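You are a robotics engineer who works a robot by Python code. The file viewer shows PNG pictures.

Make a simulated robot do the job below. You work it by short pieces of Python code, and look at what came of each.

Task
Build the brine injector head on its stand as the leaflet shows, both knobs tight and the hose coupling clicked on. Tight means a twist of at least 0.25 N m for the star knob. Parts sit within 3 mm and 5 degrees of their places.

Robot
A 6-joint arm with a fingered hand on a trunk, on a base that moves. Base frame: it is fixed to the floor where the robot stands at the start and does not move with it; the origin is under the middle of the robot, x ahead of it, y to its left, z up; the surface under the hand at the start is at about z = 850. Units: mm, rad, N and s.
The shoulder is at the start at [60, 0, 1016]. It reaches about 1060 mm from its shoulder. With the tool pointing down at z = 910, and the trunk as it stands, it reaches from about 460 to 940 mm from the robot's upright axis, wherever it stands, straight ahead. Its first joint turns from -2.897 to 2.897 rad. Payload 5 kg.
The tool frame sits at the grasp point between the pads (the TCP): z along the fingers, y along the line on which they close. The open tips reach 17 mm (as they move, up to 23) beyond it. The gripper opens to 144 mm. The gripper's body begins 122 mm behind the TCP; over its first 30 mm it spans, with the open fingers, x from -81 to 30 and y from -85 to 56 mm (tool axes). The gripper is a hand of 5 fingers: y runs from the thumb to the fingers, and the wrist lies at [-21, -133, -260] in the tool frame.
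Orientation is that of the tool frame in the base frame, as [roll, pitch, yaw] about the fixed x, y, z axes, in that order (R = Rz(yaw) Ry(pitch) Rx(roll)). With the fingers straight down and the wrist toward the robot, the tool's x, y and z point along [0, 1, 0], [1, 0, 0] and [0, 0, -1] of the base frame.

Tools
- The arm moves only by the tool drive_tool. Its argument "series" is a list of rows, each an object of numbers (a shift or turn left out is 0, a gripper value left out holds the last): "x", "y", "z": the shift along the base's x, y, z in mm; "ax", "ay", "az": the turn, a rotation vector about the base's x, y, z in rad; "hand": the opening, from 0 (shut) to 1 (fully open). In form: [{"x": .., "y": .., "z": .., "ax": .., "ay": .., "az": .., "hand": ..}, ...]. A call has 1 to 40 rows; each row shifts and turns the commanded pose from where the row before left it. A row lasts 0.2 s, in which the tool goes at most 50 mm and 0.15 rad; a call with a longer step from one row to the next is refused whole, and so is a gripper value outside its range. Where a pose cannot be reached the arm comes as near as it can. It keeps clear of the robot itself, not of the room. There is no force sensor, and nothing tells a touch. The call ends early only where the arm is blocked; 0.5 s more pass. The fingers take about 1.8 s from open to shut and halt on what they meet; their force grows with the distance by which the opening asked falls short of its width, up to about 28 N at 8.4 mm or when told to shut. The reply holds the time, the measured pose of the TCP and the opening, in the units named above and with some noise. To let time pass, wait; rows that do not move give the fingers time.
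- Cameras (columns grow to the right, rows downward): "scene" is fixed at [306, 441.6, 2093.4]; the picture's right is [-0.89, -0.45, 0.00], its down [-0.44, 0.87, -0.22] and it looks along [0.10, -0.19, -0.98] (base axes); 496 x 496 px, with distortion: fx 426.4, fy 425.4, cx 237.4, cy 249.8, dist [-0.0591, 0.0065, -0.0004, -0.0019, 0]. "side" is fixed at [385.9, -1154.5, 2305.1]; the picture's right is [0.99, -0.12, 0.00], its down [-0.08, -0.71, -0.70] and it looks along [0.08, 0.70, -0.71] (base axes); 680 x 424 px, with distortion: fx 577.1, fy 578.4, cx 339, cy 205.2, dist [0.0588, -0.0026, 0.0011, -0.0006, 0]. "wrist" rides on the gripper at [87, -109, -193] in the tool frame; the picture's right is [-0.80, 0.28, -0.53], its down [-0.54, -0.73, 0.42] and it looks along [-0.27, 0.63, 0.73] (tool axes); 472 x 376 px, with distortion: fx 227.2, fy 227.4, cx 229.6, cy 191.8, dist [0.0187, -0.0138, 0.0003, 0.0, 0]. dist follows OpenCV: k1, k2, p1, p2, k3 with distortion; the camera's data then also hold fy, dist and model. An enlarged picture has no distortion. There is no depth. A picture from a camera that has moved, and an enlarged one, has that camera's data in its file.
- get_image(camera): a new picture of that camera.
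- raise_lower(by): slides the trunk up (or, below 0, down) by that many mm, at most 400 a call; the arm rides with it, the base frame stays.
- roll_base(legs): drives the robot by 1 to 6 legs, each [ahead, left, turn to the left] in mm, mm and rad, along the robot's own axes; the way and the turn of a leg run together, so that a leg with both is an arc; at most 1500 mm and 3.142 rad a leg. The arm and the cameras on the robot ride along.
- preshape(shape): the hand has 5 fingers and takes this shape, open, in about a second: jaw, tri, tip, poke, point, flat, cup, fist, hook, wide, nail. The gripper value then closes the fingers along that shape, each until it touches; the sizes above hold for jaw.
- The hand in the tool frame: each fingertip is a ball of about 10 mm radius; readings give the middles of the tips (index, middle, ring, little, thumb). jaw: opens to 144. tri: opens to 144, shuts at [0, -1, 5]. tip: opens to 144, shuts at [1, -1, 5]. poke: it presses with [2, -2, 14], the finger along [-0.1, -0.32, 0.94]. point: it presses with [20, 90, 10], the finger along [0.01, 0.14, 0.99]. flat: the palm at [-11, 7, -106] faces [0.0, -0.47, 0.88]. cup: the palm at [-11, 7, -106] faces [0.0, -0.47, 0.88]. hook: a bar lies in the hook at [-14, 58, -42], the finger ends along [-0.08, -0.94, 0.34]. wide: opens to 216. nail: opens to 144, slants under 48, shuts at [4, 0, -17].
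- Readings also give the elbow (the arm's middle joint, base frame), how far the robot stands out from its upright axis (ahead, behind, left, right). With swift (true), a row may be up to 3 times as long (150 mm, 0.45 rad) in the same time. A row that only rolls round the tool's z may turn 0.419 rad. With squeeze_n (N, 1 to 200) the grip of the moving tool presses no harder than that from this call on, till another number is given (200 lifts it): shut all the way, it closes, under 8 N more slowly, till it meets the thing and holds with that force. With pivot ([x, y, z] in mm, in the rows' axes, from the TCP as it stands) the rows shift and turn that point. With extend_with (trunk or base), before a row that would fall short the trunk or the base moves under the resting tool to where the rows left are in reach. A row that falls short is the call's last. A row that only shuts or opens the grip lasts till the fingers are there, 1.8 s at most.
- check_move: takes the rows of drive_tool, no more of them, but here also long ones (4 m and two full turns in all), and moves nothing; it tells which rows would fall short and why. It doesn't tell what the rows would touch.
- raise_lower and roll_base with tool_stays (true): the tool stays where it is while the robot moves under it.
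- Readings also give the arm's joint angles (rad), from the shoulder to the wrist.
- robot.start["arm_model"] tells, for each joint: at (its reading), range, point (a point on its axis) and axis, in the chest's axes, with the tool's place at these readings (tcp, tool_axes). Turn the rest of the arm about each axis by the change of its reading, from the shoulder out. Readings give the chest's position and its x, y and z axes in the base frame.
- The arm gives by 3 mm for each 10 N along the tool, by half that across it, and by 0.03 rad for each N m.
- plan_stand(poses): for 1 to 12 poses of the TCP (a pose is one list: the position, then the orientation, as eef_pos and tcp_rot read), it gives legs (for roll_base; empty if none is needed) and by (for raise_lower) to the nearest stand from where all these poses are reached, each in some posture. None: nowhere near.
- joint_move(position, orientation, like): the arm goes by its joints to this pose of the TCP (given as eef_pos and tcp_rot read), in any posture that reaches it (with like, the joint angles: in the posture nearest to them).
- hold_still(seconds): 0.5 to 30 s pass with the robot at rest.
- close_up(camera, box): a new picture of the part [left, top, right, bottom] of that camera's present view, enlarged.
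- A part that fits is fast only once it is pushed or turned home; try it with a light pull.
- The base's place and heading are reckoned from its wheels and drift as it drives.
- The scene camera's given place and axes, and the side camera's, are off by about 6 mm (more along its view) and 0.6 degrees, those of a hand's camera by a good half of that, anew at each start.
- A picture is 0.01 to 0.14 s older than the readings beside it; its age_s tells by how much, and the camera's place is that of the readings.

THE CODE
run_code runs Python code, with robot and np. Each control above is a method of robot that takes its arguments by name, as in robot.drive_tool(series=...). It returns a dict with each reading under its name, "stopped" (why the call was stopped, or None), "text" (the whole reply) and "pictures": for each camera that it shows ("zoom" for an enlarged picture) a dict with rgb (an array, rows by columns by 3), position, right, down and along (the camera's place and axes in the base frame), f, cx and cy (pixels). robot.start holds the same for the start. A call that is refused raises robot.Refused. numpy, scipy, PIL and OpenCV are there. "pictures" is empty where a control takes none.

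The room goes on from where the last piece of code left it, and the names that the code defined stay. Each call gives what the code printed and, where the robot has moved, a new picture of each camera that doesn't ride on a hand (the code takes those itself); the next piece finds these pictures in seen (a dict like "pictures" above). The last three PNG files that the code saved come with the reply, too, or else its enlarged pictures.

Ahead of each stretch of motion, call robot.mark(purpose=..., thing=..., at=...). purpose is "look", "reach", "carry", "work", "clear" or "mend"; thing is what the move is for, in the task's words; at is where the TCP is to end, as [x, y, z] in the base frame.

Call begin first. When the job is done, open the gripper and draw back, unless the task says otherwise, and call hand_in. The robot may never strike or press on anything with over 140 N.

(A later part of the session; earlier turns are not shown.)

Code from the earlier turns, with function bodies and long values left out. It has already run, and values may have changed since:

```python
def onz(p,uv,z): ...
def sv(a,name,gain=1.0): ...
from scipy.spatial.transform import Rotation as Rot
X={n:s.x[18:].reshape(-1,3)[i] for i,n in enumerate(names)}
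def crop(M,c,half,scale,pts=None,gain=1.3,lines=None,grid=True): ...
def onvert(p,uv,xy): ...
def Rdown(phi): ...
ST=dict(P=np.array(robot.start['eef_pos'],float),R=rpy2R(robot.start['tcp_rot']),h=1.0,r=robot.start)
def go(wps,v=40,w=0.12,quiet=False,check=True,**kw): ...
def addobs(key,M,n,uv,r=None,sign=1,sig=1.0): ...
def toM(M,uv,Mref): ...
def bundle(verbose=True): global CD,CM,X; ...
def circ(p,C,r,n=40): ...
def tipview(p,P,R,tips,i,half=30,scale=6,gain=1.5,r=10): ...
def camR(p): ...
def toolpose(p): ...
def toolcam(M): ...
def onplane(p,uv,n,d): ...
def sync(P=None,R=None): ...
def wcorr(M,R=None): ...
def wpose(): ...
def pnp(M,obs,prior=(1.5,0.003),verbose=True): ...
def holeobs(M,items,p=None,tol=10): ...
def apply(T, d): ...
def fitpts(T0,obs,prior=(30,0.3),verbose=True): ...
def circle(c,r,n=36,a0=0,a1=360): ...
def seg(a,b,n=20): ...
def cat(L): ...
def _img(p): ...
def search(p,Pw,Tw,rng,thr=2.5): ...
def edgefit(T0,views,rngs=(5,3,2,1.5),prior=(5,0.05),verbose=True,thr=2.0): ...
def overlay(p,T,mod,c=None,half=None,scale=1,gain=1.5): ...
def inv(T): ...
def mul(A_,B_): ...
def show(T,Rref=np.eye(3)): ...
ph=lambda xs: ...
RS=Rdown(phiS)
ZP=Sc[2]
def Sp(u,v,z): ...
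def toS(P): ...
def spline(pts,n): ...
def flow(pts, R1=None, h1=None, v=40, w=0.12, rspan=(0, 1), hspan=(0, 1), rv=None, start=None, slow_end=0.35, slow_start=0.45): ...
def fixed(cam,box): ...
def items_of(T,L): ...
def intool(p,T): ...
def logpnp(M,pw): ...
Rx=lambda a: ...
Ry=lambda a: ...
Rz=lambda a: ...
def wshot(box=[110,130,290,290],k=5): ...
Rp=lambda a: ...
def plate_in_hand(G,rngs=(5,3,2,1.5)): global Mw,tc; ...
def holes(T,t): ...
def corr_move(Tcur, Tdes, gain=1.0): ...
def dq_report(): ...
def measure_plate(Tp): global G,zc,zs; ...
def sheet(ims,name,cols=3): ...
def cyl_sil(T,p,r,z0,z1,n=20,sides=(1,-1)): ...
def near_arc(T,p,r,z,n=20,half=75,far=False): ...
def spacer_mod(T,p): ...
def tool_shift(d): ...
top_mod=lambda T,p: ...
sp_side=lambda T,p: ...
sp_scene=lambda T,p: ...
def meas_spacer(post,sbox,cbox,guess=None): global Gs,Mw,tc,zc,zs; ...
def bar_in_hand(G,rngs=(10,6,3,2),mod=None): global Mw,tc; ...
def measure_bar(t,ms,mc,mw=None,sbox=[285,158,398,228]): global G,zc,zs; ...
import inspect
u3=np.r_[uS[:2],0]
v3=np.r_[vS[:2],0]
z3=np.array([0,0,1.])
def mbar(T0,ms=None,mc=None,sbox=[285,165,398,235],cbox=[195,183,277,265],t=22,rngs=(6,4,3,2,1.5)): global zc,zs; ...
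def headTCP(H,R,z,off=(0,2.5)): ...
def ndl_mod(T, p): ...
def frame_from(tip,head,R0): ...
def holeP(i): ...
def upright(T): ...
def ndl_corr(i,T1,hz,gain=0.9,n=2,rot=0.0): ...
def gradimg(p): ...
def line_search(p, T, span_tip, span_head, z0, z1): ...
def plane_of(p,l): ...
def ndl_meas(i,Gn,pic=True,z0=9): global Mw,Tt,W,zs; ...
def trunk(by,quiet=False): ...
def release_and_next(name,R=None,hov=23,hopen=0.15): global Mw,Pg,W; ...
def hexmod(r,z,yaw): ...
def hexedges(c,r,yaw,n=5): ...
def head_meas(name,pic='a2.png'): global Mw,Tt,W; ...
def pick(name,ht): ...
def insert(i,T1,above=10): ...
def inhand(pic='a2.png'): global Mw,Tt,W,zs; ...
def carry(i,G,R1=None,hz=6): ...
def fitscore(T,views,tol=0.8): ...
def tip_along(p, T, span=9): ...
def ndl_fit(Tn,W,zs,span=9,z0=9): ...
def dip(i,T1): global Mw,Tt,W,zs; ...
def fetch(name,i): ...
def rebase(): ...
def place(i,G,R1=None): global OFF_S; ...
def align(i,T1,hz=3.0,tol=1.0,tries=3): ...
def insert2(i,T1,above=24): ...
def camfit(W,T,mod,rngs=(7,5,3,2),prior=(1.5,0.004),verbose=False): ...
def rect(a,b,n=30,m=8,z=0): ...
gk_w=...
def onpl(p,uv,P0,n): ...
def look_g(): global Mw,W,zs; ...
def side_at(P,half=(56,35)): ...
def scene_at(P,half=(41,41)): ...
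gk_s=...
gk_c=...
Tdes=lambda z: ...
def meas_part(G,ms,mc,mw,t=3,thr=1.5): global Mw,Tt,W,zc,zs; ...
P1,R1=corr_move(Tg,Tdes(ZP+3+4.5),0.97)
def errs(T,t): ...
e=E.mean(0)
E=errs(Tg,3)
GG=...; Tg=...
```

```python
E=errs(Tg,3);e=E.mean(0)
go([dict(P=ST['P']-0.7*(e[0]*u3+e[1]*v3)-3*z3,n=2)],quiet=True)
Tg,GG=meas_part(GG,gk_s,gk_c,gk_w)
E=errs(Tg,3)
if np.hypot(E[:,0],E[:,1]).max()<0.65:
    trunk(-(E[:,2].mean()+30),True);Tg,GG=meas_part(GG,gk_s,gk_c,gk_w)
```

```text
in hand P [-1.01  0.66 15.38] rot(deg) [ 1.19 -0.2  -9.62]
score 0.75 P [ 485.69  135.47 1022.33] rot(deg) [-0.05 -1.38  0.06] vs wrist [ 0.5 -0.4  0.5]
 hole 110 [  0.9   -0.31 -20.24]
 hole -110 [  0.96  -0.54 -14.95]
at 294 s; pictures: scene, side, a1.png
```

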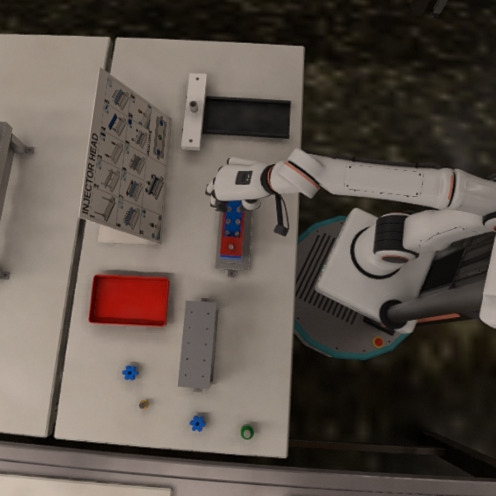

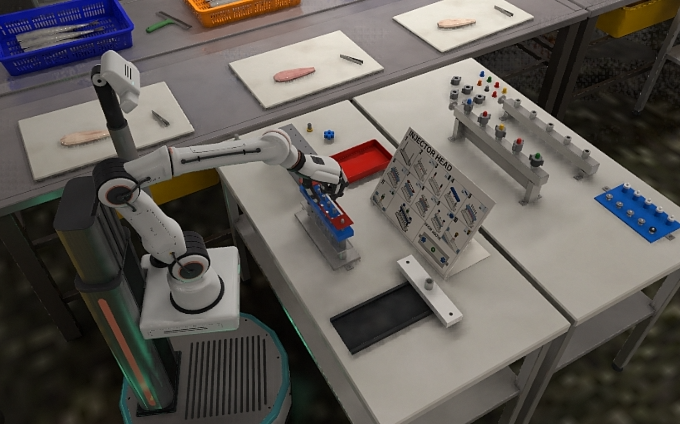

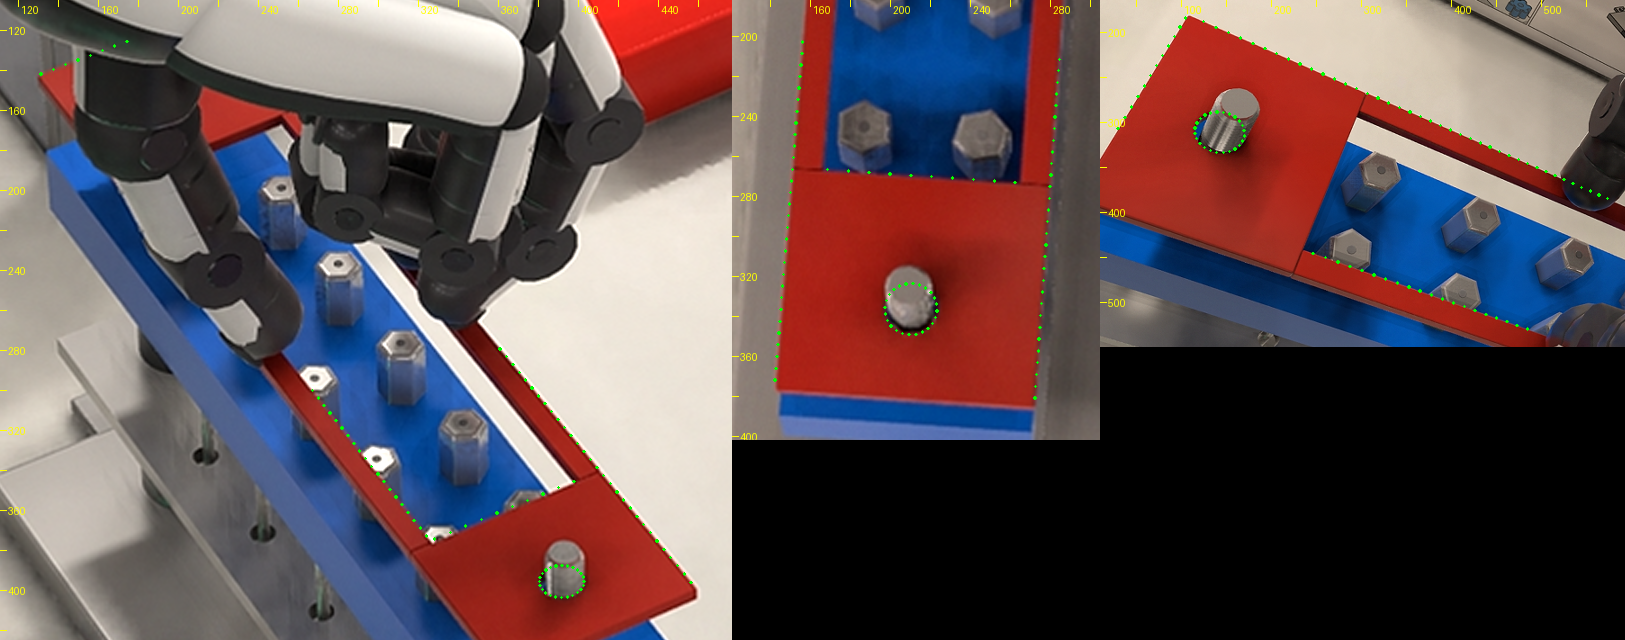

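```python
go([dict(P=ST['P']-0.22*u3+0.3*v3-1.5*z3,n=2)],quiet=True)
Tg,GG=meas_part(GG,gk_s,gk_c,gk_w)
E=errs(Tg,3)
if np.hypot(E[:,0],E[:,1]).max()<0.65:
    trunk(-(E[:,2].mean()+30.5),True);Tg,GG=meas_part(GG,gk_s,gk_c,gk_w)
```

```text
in hand P [-0.89  0.75 15.54] rot(deg) [ 1.21  0.11 -9.74]
score 0.83 P [ 486.39  134.77 1018.55] rot(deg) [ 0.31 -1.45 -0.01] vs wrist [-0.   0.3  1.4]
 hole 110 [ -0.03  -0.1  -24.17]
 hole -110 [  0.04  -0.04 -18.59]
in hand P [-1.1   0.41 14.71] rot(deg) [ 1.71  0.1  -9.78]
score 0.83 P [ 486.55  135.53 1010.76] rot(deg) [ 0.06 -1.24 -0.04] vs wrist [ 0.1  1.7 -0.1]
 hole 110 [  0.63   0.32 -31.55]
 hole -110 [  0.68   0.46 -26.78]
at 295 s; pictures: scene, side, a1.png
```

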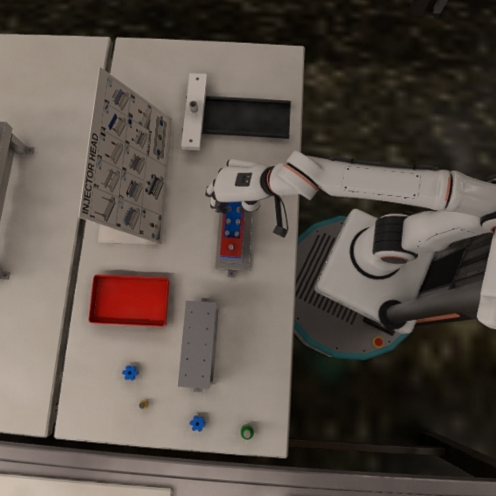

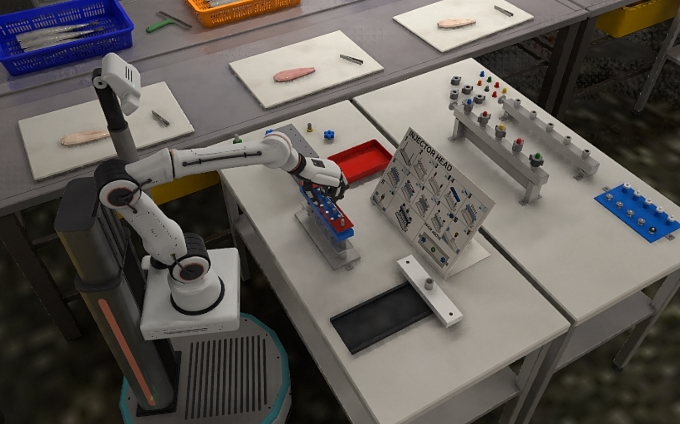

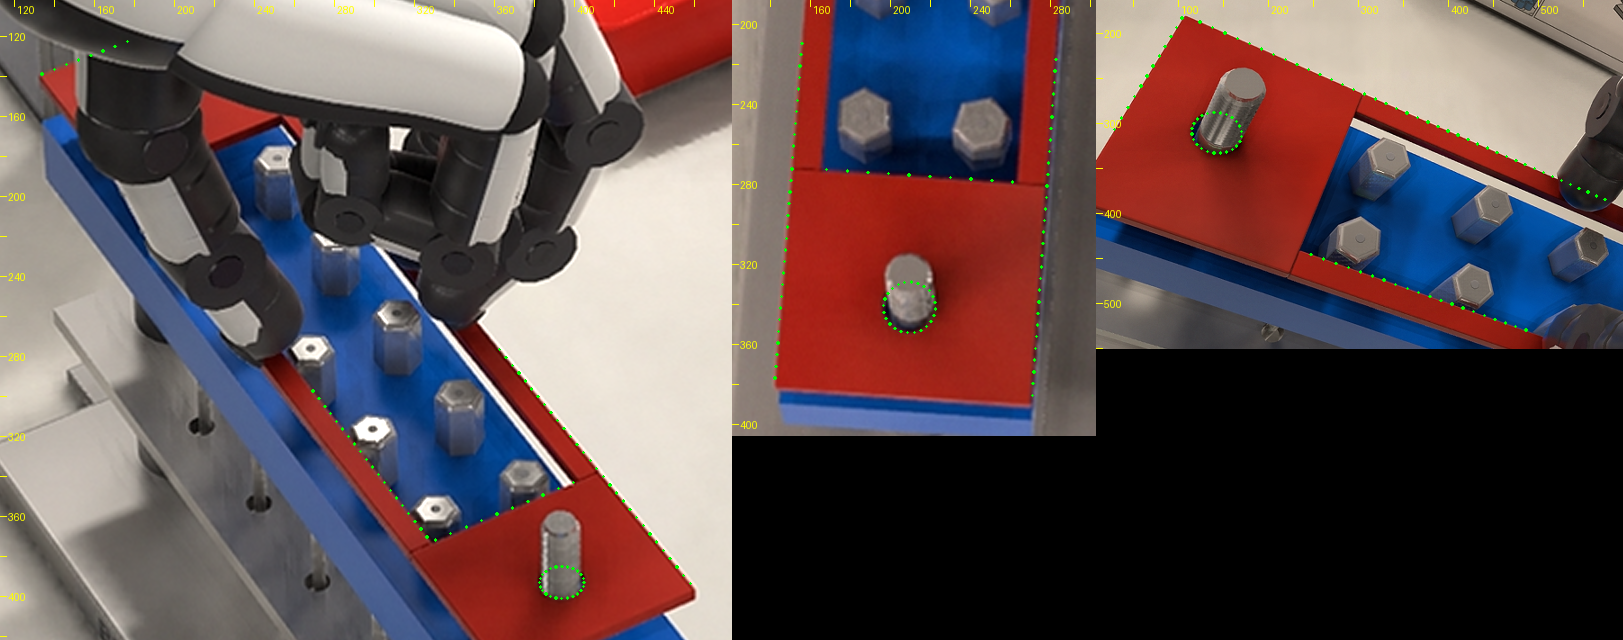

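```python
P0=ST['P'].copy()
go([dict(P=P0-2.5*z3-0.2*u3,n=1),dict(h=0.36,n=1)],quiet=True)
rebase()
P0=ST['P'].copy()
robot.mark(purpose='clear',thing='gasket',at=list(P0+[0,0,45]))
go([dict(P=P0+8*z3,h=0.4,n=1),dict(P=P0+32*z3,h=0.44,n=1)],quiet=True)
Wc=(X['W0']+X['W1'])/2;dW=X['W0']-X['W1'];phiW=np.degrees(np.arctan2(dW[1],dW[0]))-90;RW=Rdown(phiW);print(Wc,toS(Wc),phiW)
robot.mark(purpose='reach',thing='cover',at=[Wc[0],Wc[1],882])
s=toS(Wc)
w=flow([Sp(-25,15,1074),Sp(-140,75,1078),Sp(-290,138,1030),np.r_[Wc[:2],975]+6*u3,np.r_[Wc[:2],945]],RW,0.52,v=46,rspan=(0.05,0.8),hspan=(0,0.6))
go(w)
zs=fixed('side',[292,175,362,265]);zc=fixed('scene',[205,160,270,260])
gk_f=cat([seg((-130,28,0),(130,28,0),50),seg((130,-28,0),(130,28,0),14)])
gk_fc=cat([seg((-130,28,0),(130,28,0),50),seg((-130,-28,0),(130,-28,0),50),seg((-130,-28,0),(-130,28,0),14)])
Tg=edgefit(Tdes(994.2),[(zs,gk_f),(zc,gk_fc)],rngs=(3,2,1.5),prior=(2,0.02),thr=1.5);print(show(Tg,RS))
sheet([overlay(zs,Tg,gk_f,c=(210,270),half=(210,270),scale=2),overlay(zc,Tg,gk_fc,scale=2)],'a1.png')
zs=side_at(Wc+[0,0,20],(65,55));zc=scene_at(Wc,(50,50));Mw=wshot([80,120,300,340],4)
sheet([crop(zs,np.array(zs['rgb'].shape[1::-1])/2,np.array(zs['rgb'].shape[1::-1])/2,1.4,gain=1.3),crop(zc,np.array(zc['rgb'].shape[1::-1])/2,np.array(zc['rgb'].shape[1::-1])/2,1.3,gain=1.3)],'a2.png');sv(Mw['rgb'],'a3.png',1.4)
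```

```text
[ 768.25 -137.6   890.45] [-359.79  154.86  890.45] 22.740879401405905
check: every row is in reach
fingertips at the last pose, as now bent (base frame): [[804.0, -112.0, 938.0], [813.0, -134.0, 938.0], [773.0, -176.0, 1023.0], [779.0, -192.0, 1032.0], [730.0, -156.0, 940.0]]
t 300.0 stopped None P [ 769.2 -139.7  943.7] err [ 0.95 -2.1  -1.3 ] rot err mrad [ 4.84  1.38 -1.7 ] w 73.9
  tips [[12.5, 46.4, 5.9], [-12.1, 47.3, 6.3], [-35.8, -11.0, -79.2], [-51.9, -12.1, -88.2], [0.2, -48.8, 3.8]] q [0.342, 0.557, 0.0, 1.206, 0.23, 1.101, -1.253] chest [1.1, -0.5, 964.4]
edgefit n [(44, 64), (112, 114)] med 0.19 d [ -0.04   0.65   0.28 -16.8   31.53  -0.55] sd [0.14 0.3  0.25 4.14 5.18 0.51]
P [486.43 135.36 994.48] rot(deg) [ 2.04 -0.19  0.03]
at 300 s; pictures: scene, side, a1.png, a2.png, a3.png
```

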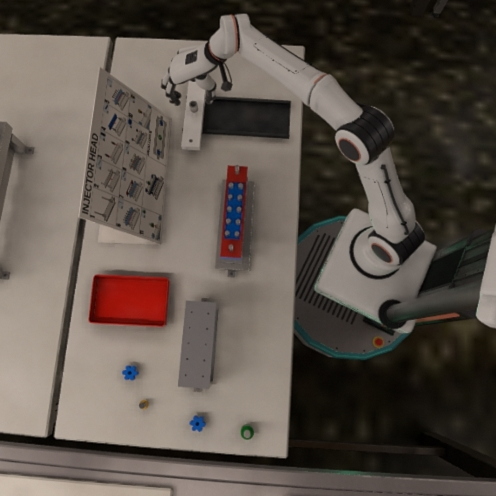

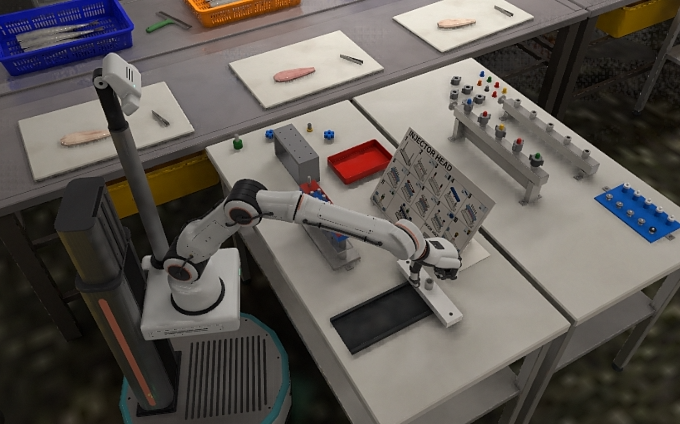

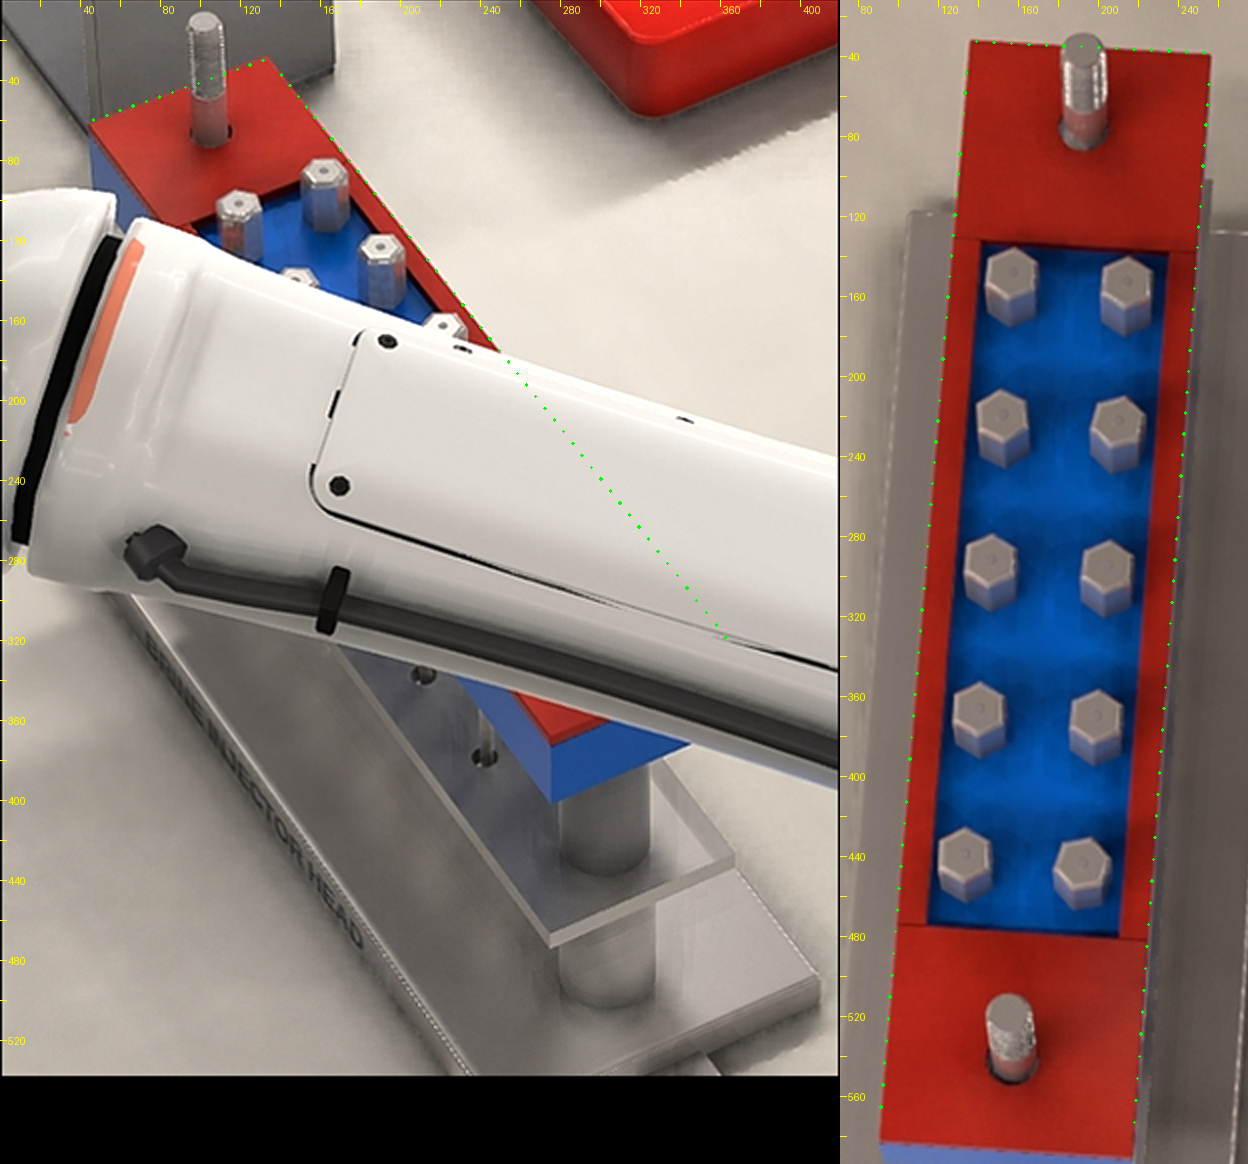

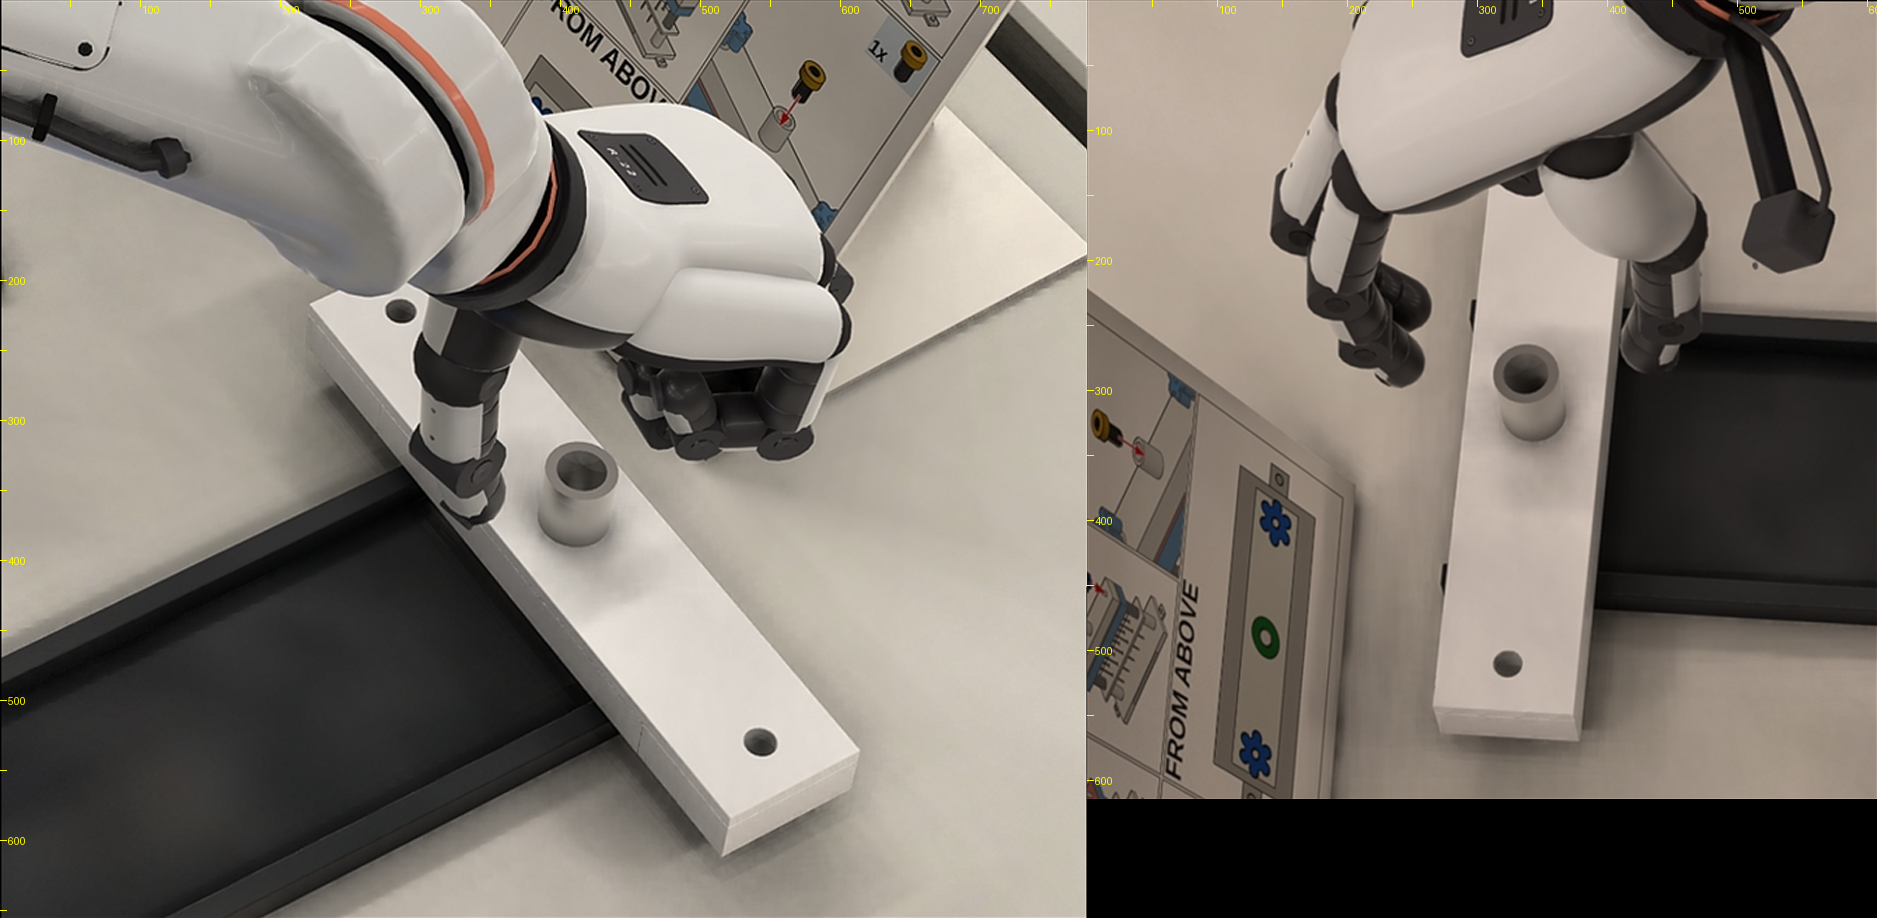

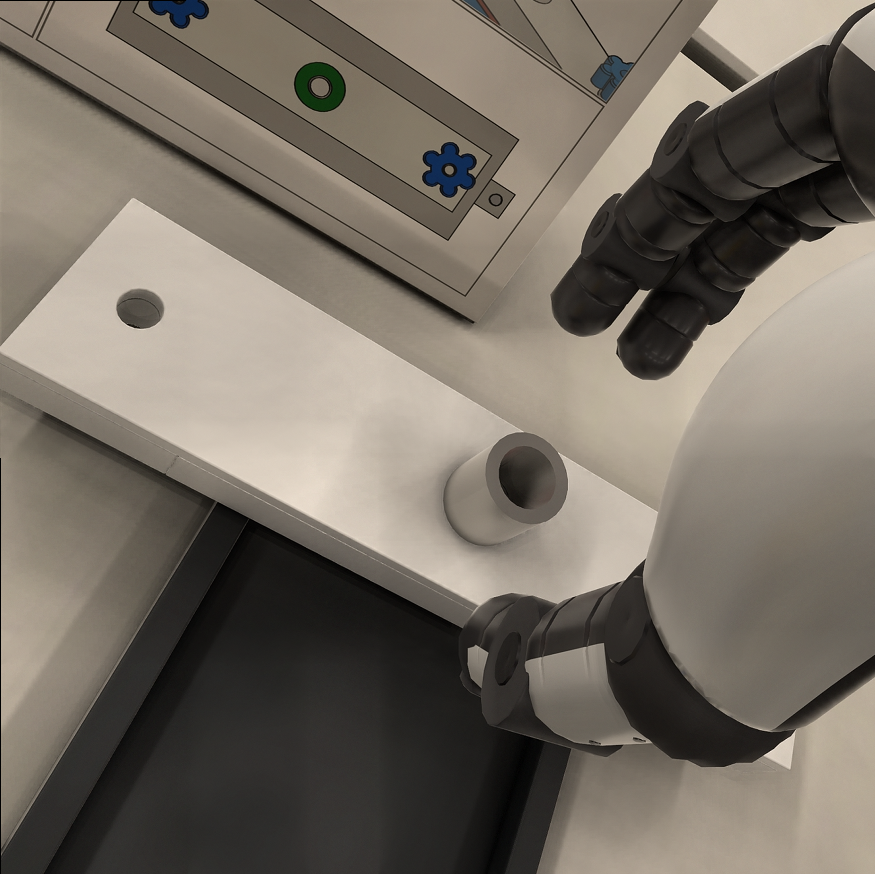

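```python
W=wcorr(Mw);Tt=toolpose(W)
cv_s=cat([seg((-130,28,0),(-15,28,0),30),seg((-130,-28,0),(-15,-28,0),30),seg((-130,-28,0),(-130,28,0),12),circle((-110,0,0),5.6,24),circle((110,0,0),5.6,24),seg((130,-28,0),(130,-10,0),6)])
cv_c=cat([seg((-50,28,0),(130,28,0),40),seg((-10,-28,0),(130,-28,0),30),circle((110,0,0),5.6,24)])
TW=edgefit((Wc,RW),[(zs,cv_s),(zc,cv_c)],rngs=(4,3,2,1.5),prior=[3,3,2,1e-3,1e-3,.05],thr=1.0);print(show(TW,RW))
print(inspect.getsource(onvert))
c=TW[0]+TW[1]@np.array([-130,-28,0]);print('thick',c[2]-onvert(zs,(723/1.4,856/1.4),c[:2])[2] if True else 0)
port=lambda T,p:cat([circle((0,0,-30),13,36),circle((0,0,-30),9,30)])
TP=edgefit(TW,[(zs,port),(zc,port)],rngs=(4,3,2,1.5),prior=[3,3,3,1e-4,1e-4,1e-4],thr=1.0);print('port',TW[1].T@(TP[0]-TW[0]))
cv_w=cat([seg((15,28,0),(130,28,0),40),seg((130,-10,0),(130,28,0),12),circle((110,0,0),5.6,24),circle((0,0,-30),13,36),circle((0,0,-30),9,30)])
sheet([overlay(zs,TW,cat([cv_s,port(0,0)]),scale=2),overlay(zc,TW,cat([cv_c,port(0,0)]),scale=2),overlay(W,TW,cv_w,scale=1)],'a1.png')
print(show(mul(inv(Tt),TW)),Tt[0]-ST['P'])
for uv in [(215,503),(250,520),(0,846)]: print([ (TW[1].T@(onz(W,uv,z)-TW[0])).round(1).tolist() for z in (868,857)])
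```

```text
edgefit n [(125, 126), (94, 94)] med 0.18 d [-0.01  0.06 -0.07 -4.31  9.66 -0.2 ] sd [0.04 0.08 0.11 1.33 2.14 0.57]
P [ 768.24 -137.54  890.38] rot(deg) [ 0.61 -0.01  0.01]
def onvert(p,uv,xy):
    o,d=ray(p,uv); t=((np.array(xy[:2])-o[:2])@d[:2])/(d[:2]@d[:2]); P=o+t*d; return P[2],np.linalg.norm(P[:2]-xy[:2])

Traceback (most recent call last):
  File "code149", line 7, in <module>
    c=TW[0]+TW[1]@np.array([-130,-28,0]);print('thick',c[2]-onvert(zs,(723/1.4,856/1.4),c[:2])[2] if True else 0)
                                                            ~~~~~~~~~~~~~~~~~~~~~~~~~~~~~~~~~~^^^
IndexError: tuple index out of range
at 300 s; pictures: none, as the robot has not moved
```

```python
TW=(TW[0],RW)
c=TW[0]+TW[1]@np.array([-130,-28,0]);print('thick',c[2]-onvert(zs,(723/1.4,856/1.4),c[:2])[0],c[2]-onvert(zs,(729/1.4,819/1.4),c[:2])[0])
port=lambda T,p:cat([circle((0,0,-30),13,36),circle((0,0,-30),9,30)])
TP=edgefit(TW,[(zs,port),(zc,port)],rngs=(4,3,2,1.5),prior=[3,3,3,1e-4,1e-4,1e-4],thr=1.0);print('port',TW[1].T@(TP[0]-TW[0]))
cv_w=cat([seg((15,28,0),(130,28,0),40),seg((130,-10,0),(130,28,0),12),circle((110,0,0),5.6,24),circle((0,0,-30),13,36),circle((0,0,-30),9,30)])
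sheet([overlay(zs,TW,cat([cv_s,port(0,0)]),scale=2),overlay(zc,TW,cat([cv_c,port(0,0)]),scale=2),overlay(W,TW,cv_w,scale=1)],'a1.png')
print(show(mul(inv(Tt),TW)),Tt[0]-ST['P'])
```

```text
thick 22.80928953192415 0.33000261921688434
edgefit n [(66, 66), (66, 66)] med 0.17 d [-0.   -0.07 -1.75 -0.    0.   -0.  ] sd [0.05 0.04 0.07 0.1  0.1  0.1 ]
port [-0.07 -0.03  1.75]
P [ 2.76  0.33 53.75] rot(deg) [-0.01 -0.24 -0.08] [ 0.85 -2.82 -0.88]
at 300 s; pictures: a1.png
```

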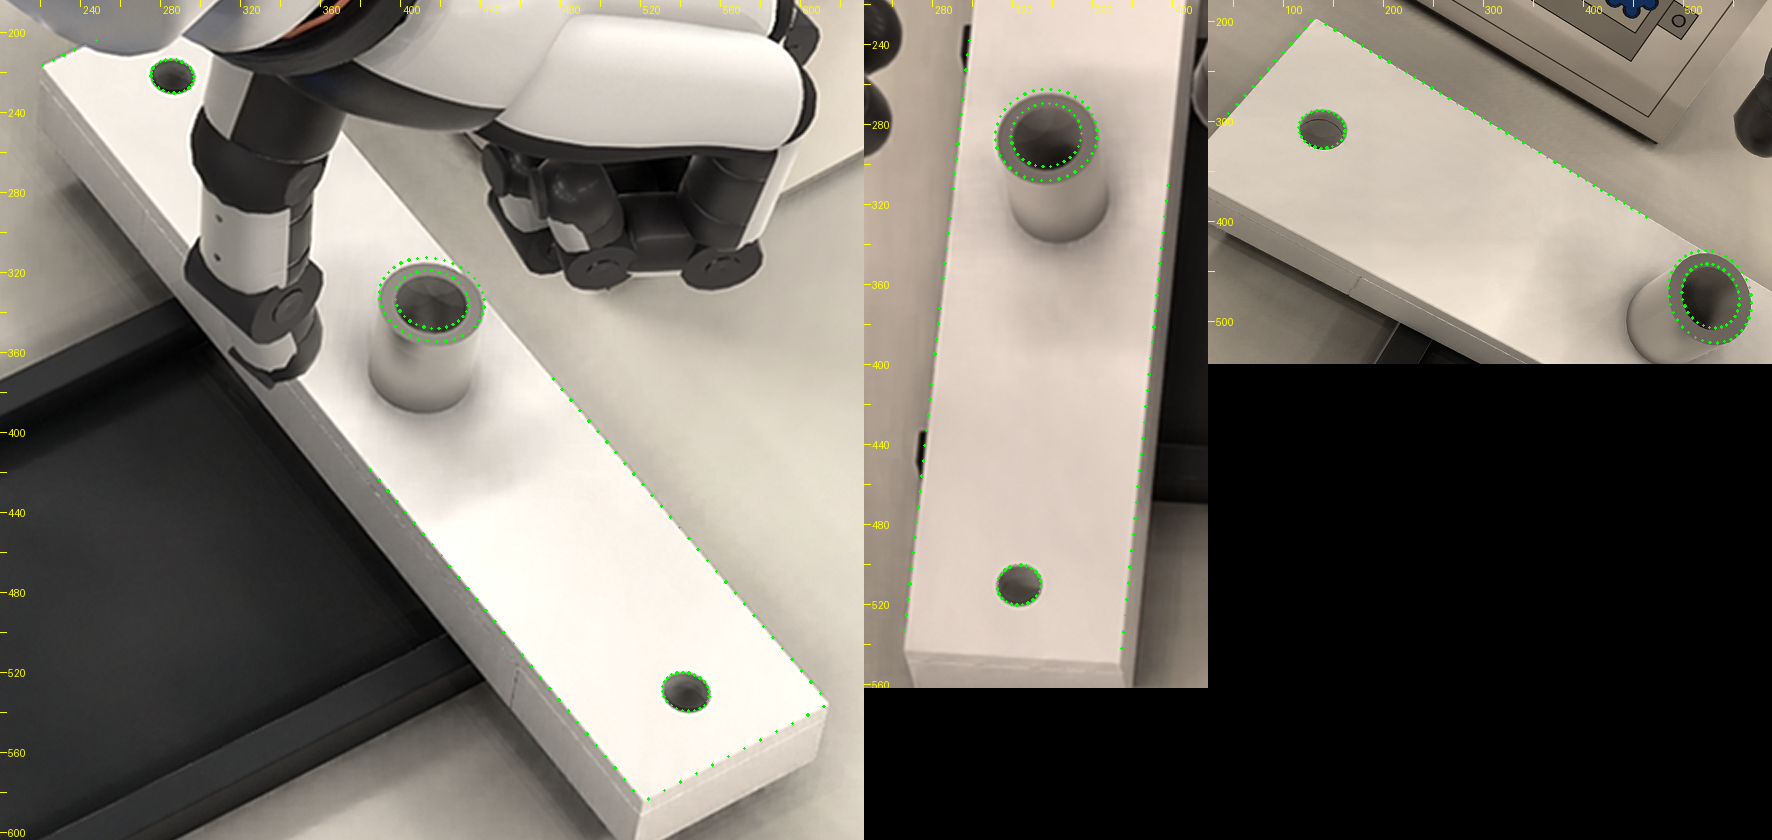

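```python
ZPORT=28.2
port=lambda T,p:cat([circle((0,0,-ZPORT),13,36),circle((0,0,-ZPORT),9,30)])
cv_w=cat([seg((15,28,0),(130,28,0),40),seg((130,-10,0),(130,28,0),12),seg((20,-28,0),(110,-28,0),20),circle((110,0,0),5.6,24)])
P1=ST['P']+RW@np.array([2.2,0.8,61.5])
go([dict(P=P1+30*z3,n=1),dict(P=P1+8*z3,h=0.5,n=1),dict(P=P1,h=0.46,n=1),dict(h=0,n=1),dict(n=2)],squeeze_n=18)
robot.mark(purpose='carry',thing='cover',at=list(Sp(0,0,1009)))
go([dict(P=P1+4*z3,n=1),dict(P=P1+25*z3,n=1),dict(P=P1+35*z3,n=1)])
GC=(np.array([0.3,-0.6,-7.8]),np.eye(3))
cv_s=cat([seg((-130,28,0),(-30,28,0),30),seg((-130,-28,0),(-25,-28,0),30),seg((-130,-28,0),(-130,28,0),12),circle((-110,0,0),5.6,24)])
cv_c=cat([seg((40,28,0),(130,28,0),30),seg((40,-28,0),(130,-28,0),30),circle((110,0,0),5.6,24)])
Tc,GC=meas_part(GC,cv_s,cv_c,cv_w,t=22.5,thr=1.0)
```

```text
check: every row is in reach
fingertips at the last pose, as now bent (base frame): [[808.0, -108.0, 877.0], [818.0, -130.0, 877.0], [773.0, -173.0, 962.0], [778.0, -189.0, 971.0], [724.0, -156.0, 879.0]]
t 302.9 stopped None P [ 770.5 -134.2  881.3] err [ 2.36  1.06 -2.2 ] rot err mrad [-1.62 -1.32 -1.7 ] w 52.3
  tips [[12.1, 35.4, 5.8], [-12.1, 37.6, 5.2], [-36.4, -6.8, -93.6], [-52.1, -8.2, -100.0], [0.2, -35.1, 4.6]] q [0.333, 0.585, 0.0, 1.318, 0.332, 0.949, -1.295] chest [1.2, -0.5, 964.4]
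check: every row is in reach
fingertips at the last pose, as now bent (base frame): [[798.0, -112.0, 912.0], [808.0, -134.0, 913.0], [777.0, -173.0, 1011.0], [782.0, -188.0, 1018.0], [737.0, -150.0, 914.0]]
t 304.6 stopped None P [ 771.7 -133.7  918.1] err [ 3.56  1.56 -0.4 ] rot err mrad [-2.46  0.7  -1.7 ] w 52.4
  tips [[12.1, 35.4, 5.8], [-12.1, 37.6, 5.2], [-36.4, -6.8, -93.6], [-52.1, -8.2, -100.0], [0.2, -35.1, 4.6]] q [0.332, 0.565, 0.0, 1.257, 0.265, 1.031, -1.26] chest [1.3, -0.5, 964.4]
in hand P [-1.33 -0.19 -8.69] rot(deg) [ 0.53  0.26 -0.36]
score 0.98 P [ 771.39 -136.52  926.28] rot(deg) [ 0.86 -0.23 -0.02] vs wrist [-1.  -0.9 -0.8]
 hole 110 [-360.35  157.59 -133.58]
 hole -110 [-360.35  157.67 -132.71]
at 305 s; pictures: scene, side, a1.png
```

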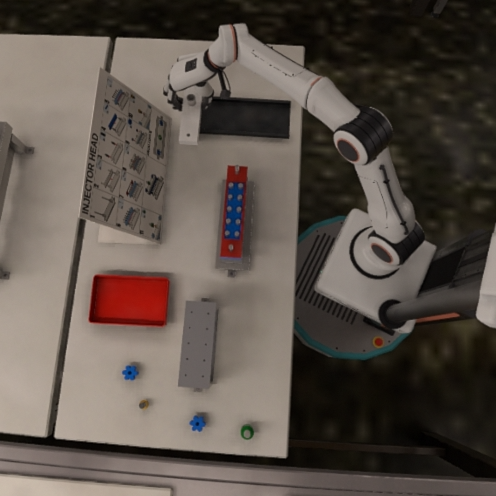

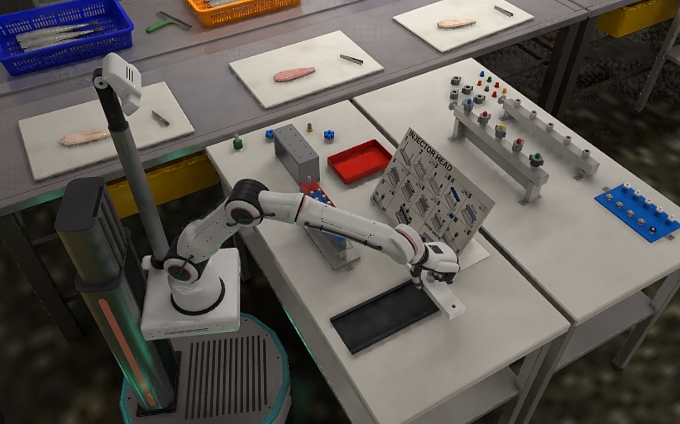

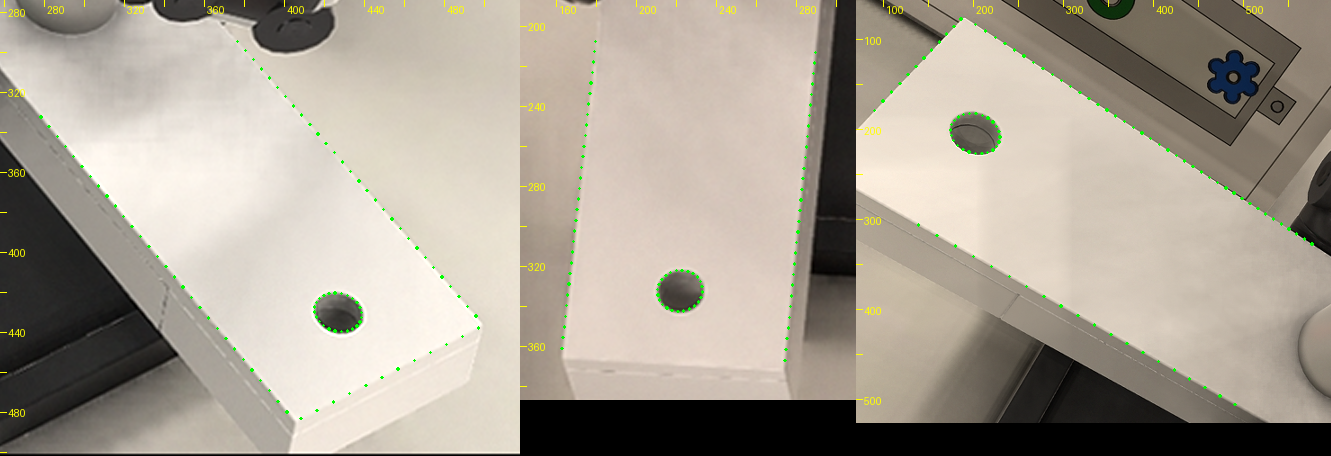

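```python
TC=22.5
def unbias(T): return (T[0],T[1]@Rx(-0.5))
P1,R1=corr_move(unbias(Tc),Tdes(ZP+TC+6));P1=P1+np.array([1.3,1.3,0.3]);dz=P1[2]-(ZP+TC+6)
w=flow([Sp(-345,152,985+dz),Sp(-280,120,1062+dz),Sp(-140,52,1092+dz),Sp(-25,6,1084+dz),P1+[0,0,7]-3*u3,P1],R1,v=40,rspan=(0.1,0.75))
go(w)
Tc,GC=meas_part(GC,cv_s,cv_c,cv_w,t=TC,thr=1.0);print(errs(unbias(Tc),TC))
```

```text
check: every row is in reach
fingertips at the last pose, as now bent (base frame): [[515.0, 160.0, 1051.0], [525.0, 139.0, 1052.0], [493.0, 99.0, 1150.0], [498.0, 84.0, 1157.0], [454.0, 122.0, 1053.0]]
t 308.6 stopped None P [ 484.2  135.5 1058.1] err [-0.35 -1.82  0.16] rot err mrad [-1.71 -0.98 -3.34] w 51.8
  tips [[12.1, 35.4, 5.8], [-12.1, 37.6, 5.2], [-36.4, -6.8, -93.6], [-52.1, -8.2, -100.0], [0.2, -35.1, 4.6]] q [-0.204, -0.389, 0.0, 2.03, -0.119, 1.009, -0.517] chest [-0.6, 0.4, 965.6]
in hand P [-1.2  -0.2  -8.53] rot(deg) [ 0.54  0.55 -0.21]
score 0.91 P [ 484.35  135.36 1067.25] rot(deg) [0.53 0.21 0.36] vs wrist [ 0.2  0.7 -0.8]
 hole 110 [ 1.49 -1.23  8.22]
 hole -110 [ 1.5  -2.6   7.43]
[[ 1.49 -1.03  8.22]
 [ 1.5  -2.41  7.43]]
at 309 s; pictures: scene, side, a1.png
```

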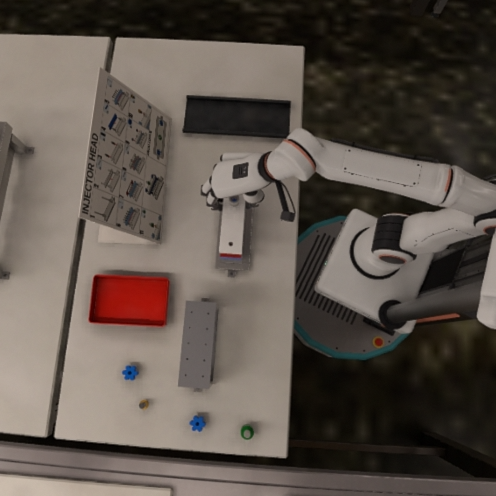

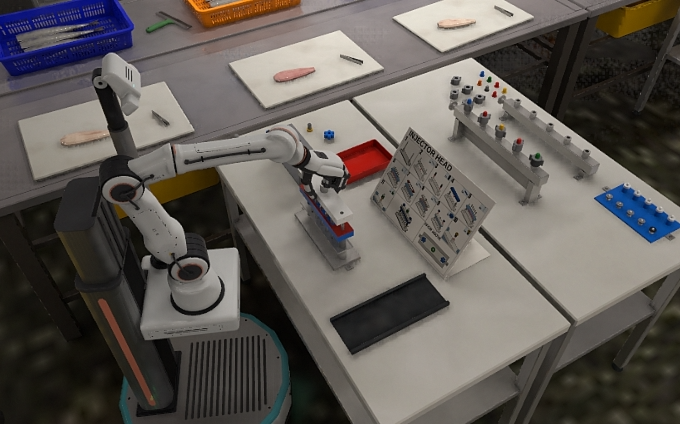

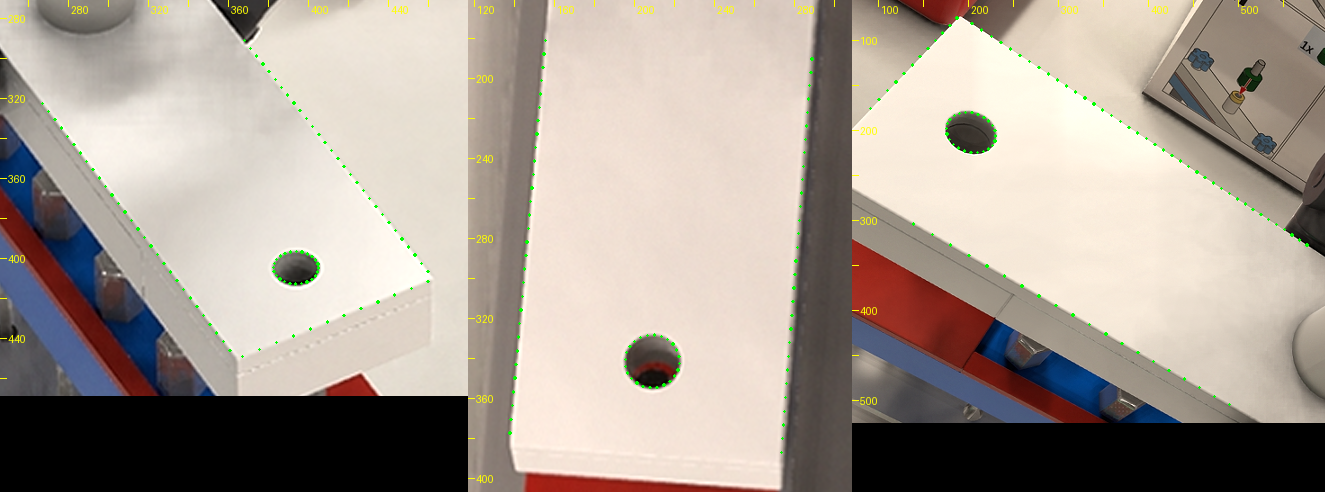

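```python
def nudge(T,t,dz,gu=0.6,gv=0.9,gy=1.0,n=2):
    E=errs(T,t);e=E.mean(0);yaw=(E[0,1]-E[1,1])/220
    R1=Rot.from_rotvec([0,0,gy*yaw]).as_matrix()@ST['R']
    go([dict(P=ST['P']-gu*e[0]*u3-gv*e[1]*v3+dz*z3,R=R1,n=n)],quiet=True)
def mcov():
    global Tc,GC
    Tc,GC=meas_part(GC,cv_s,cv_c,cv_w,t=TC,thr=1.0);Tc=unbias(Tc);E=errs(Tc,TC);print(E.tolist());return E
nudge(unbias(Tc),TC,-4.5);E=mcov()
if np.hypot(E[:,0],E[:,1]).max()<1.0:
    trunk(-(E[:,2].mean()+8),True);E=mcov()
```

```text
in hand P [-1.2  -0.2  -8.52] rot(deg) [ 0.53  0.58 -0.2 ]
score 0.87 P [ 487.55  135.71 1062.22] rot(deg) [ 0.48  0.36 -0.13] vs wrist [-0.2 -0.2  0.4]
 hole 110 [0.64 0.94 3.49]
 hole -110 [0.64 1.45 2.1 ]
[[0.6380012495092586, 1.1367709034361346, 3.4936752794874337], [0.6430164756973511, 1.6461678136828817, 2.0982580808949933]]
at 309 s; pictures: scene, side, a1.png
```

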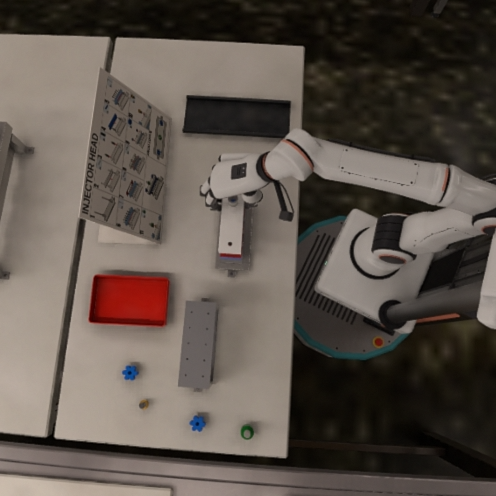

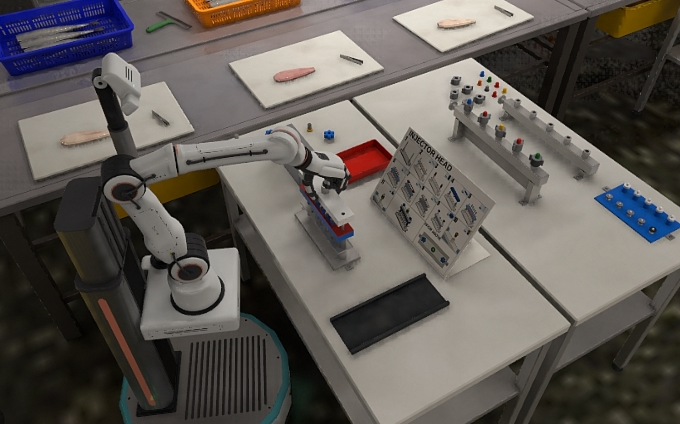

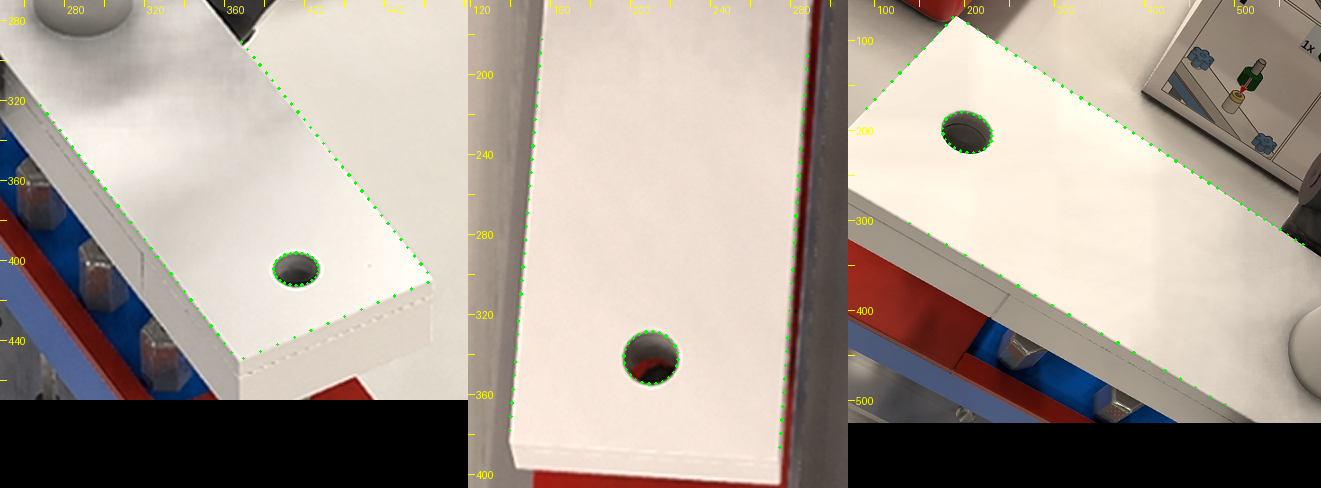

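```python
def mcov():
    global Tc,GC
    Tc,GC=meas_part(GC,cv_s,cv_c,cv_w,t=TC,thr=1.0);Tc=unbias(Tc);E=errs(Tc,TC);print(E.round(2).tolist());return E
nudge(Tc,TC,-0.7,gu=0.8,gv=0.5,gy=0);E=mcov()
if np.hypot(E[:,0],E[:,1]).max()<1.0:
    trunk(-(E[:,2].mean()+16),True);E=mcov()
```

```text
in hand P [-1.16 -0.18 -8.46] rot(deg) [ 0.46  0.44 -0.18]
score 0.89 P [ 487.38  135.   1061.53] rot(deg) [ 0.4   0.23 -0.13] vs wrist [-1.2  0.8  1.5]
 hole 110 [0.   0.54 2.55]
 hole -110 [0.01 1.05 1.65]
[[0.0, 0.73, 2.55], [0.01, 1.24, 1.65]]
at 310 s; pictures: scene, side, a1.png
```

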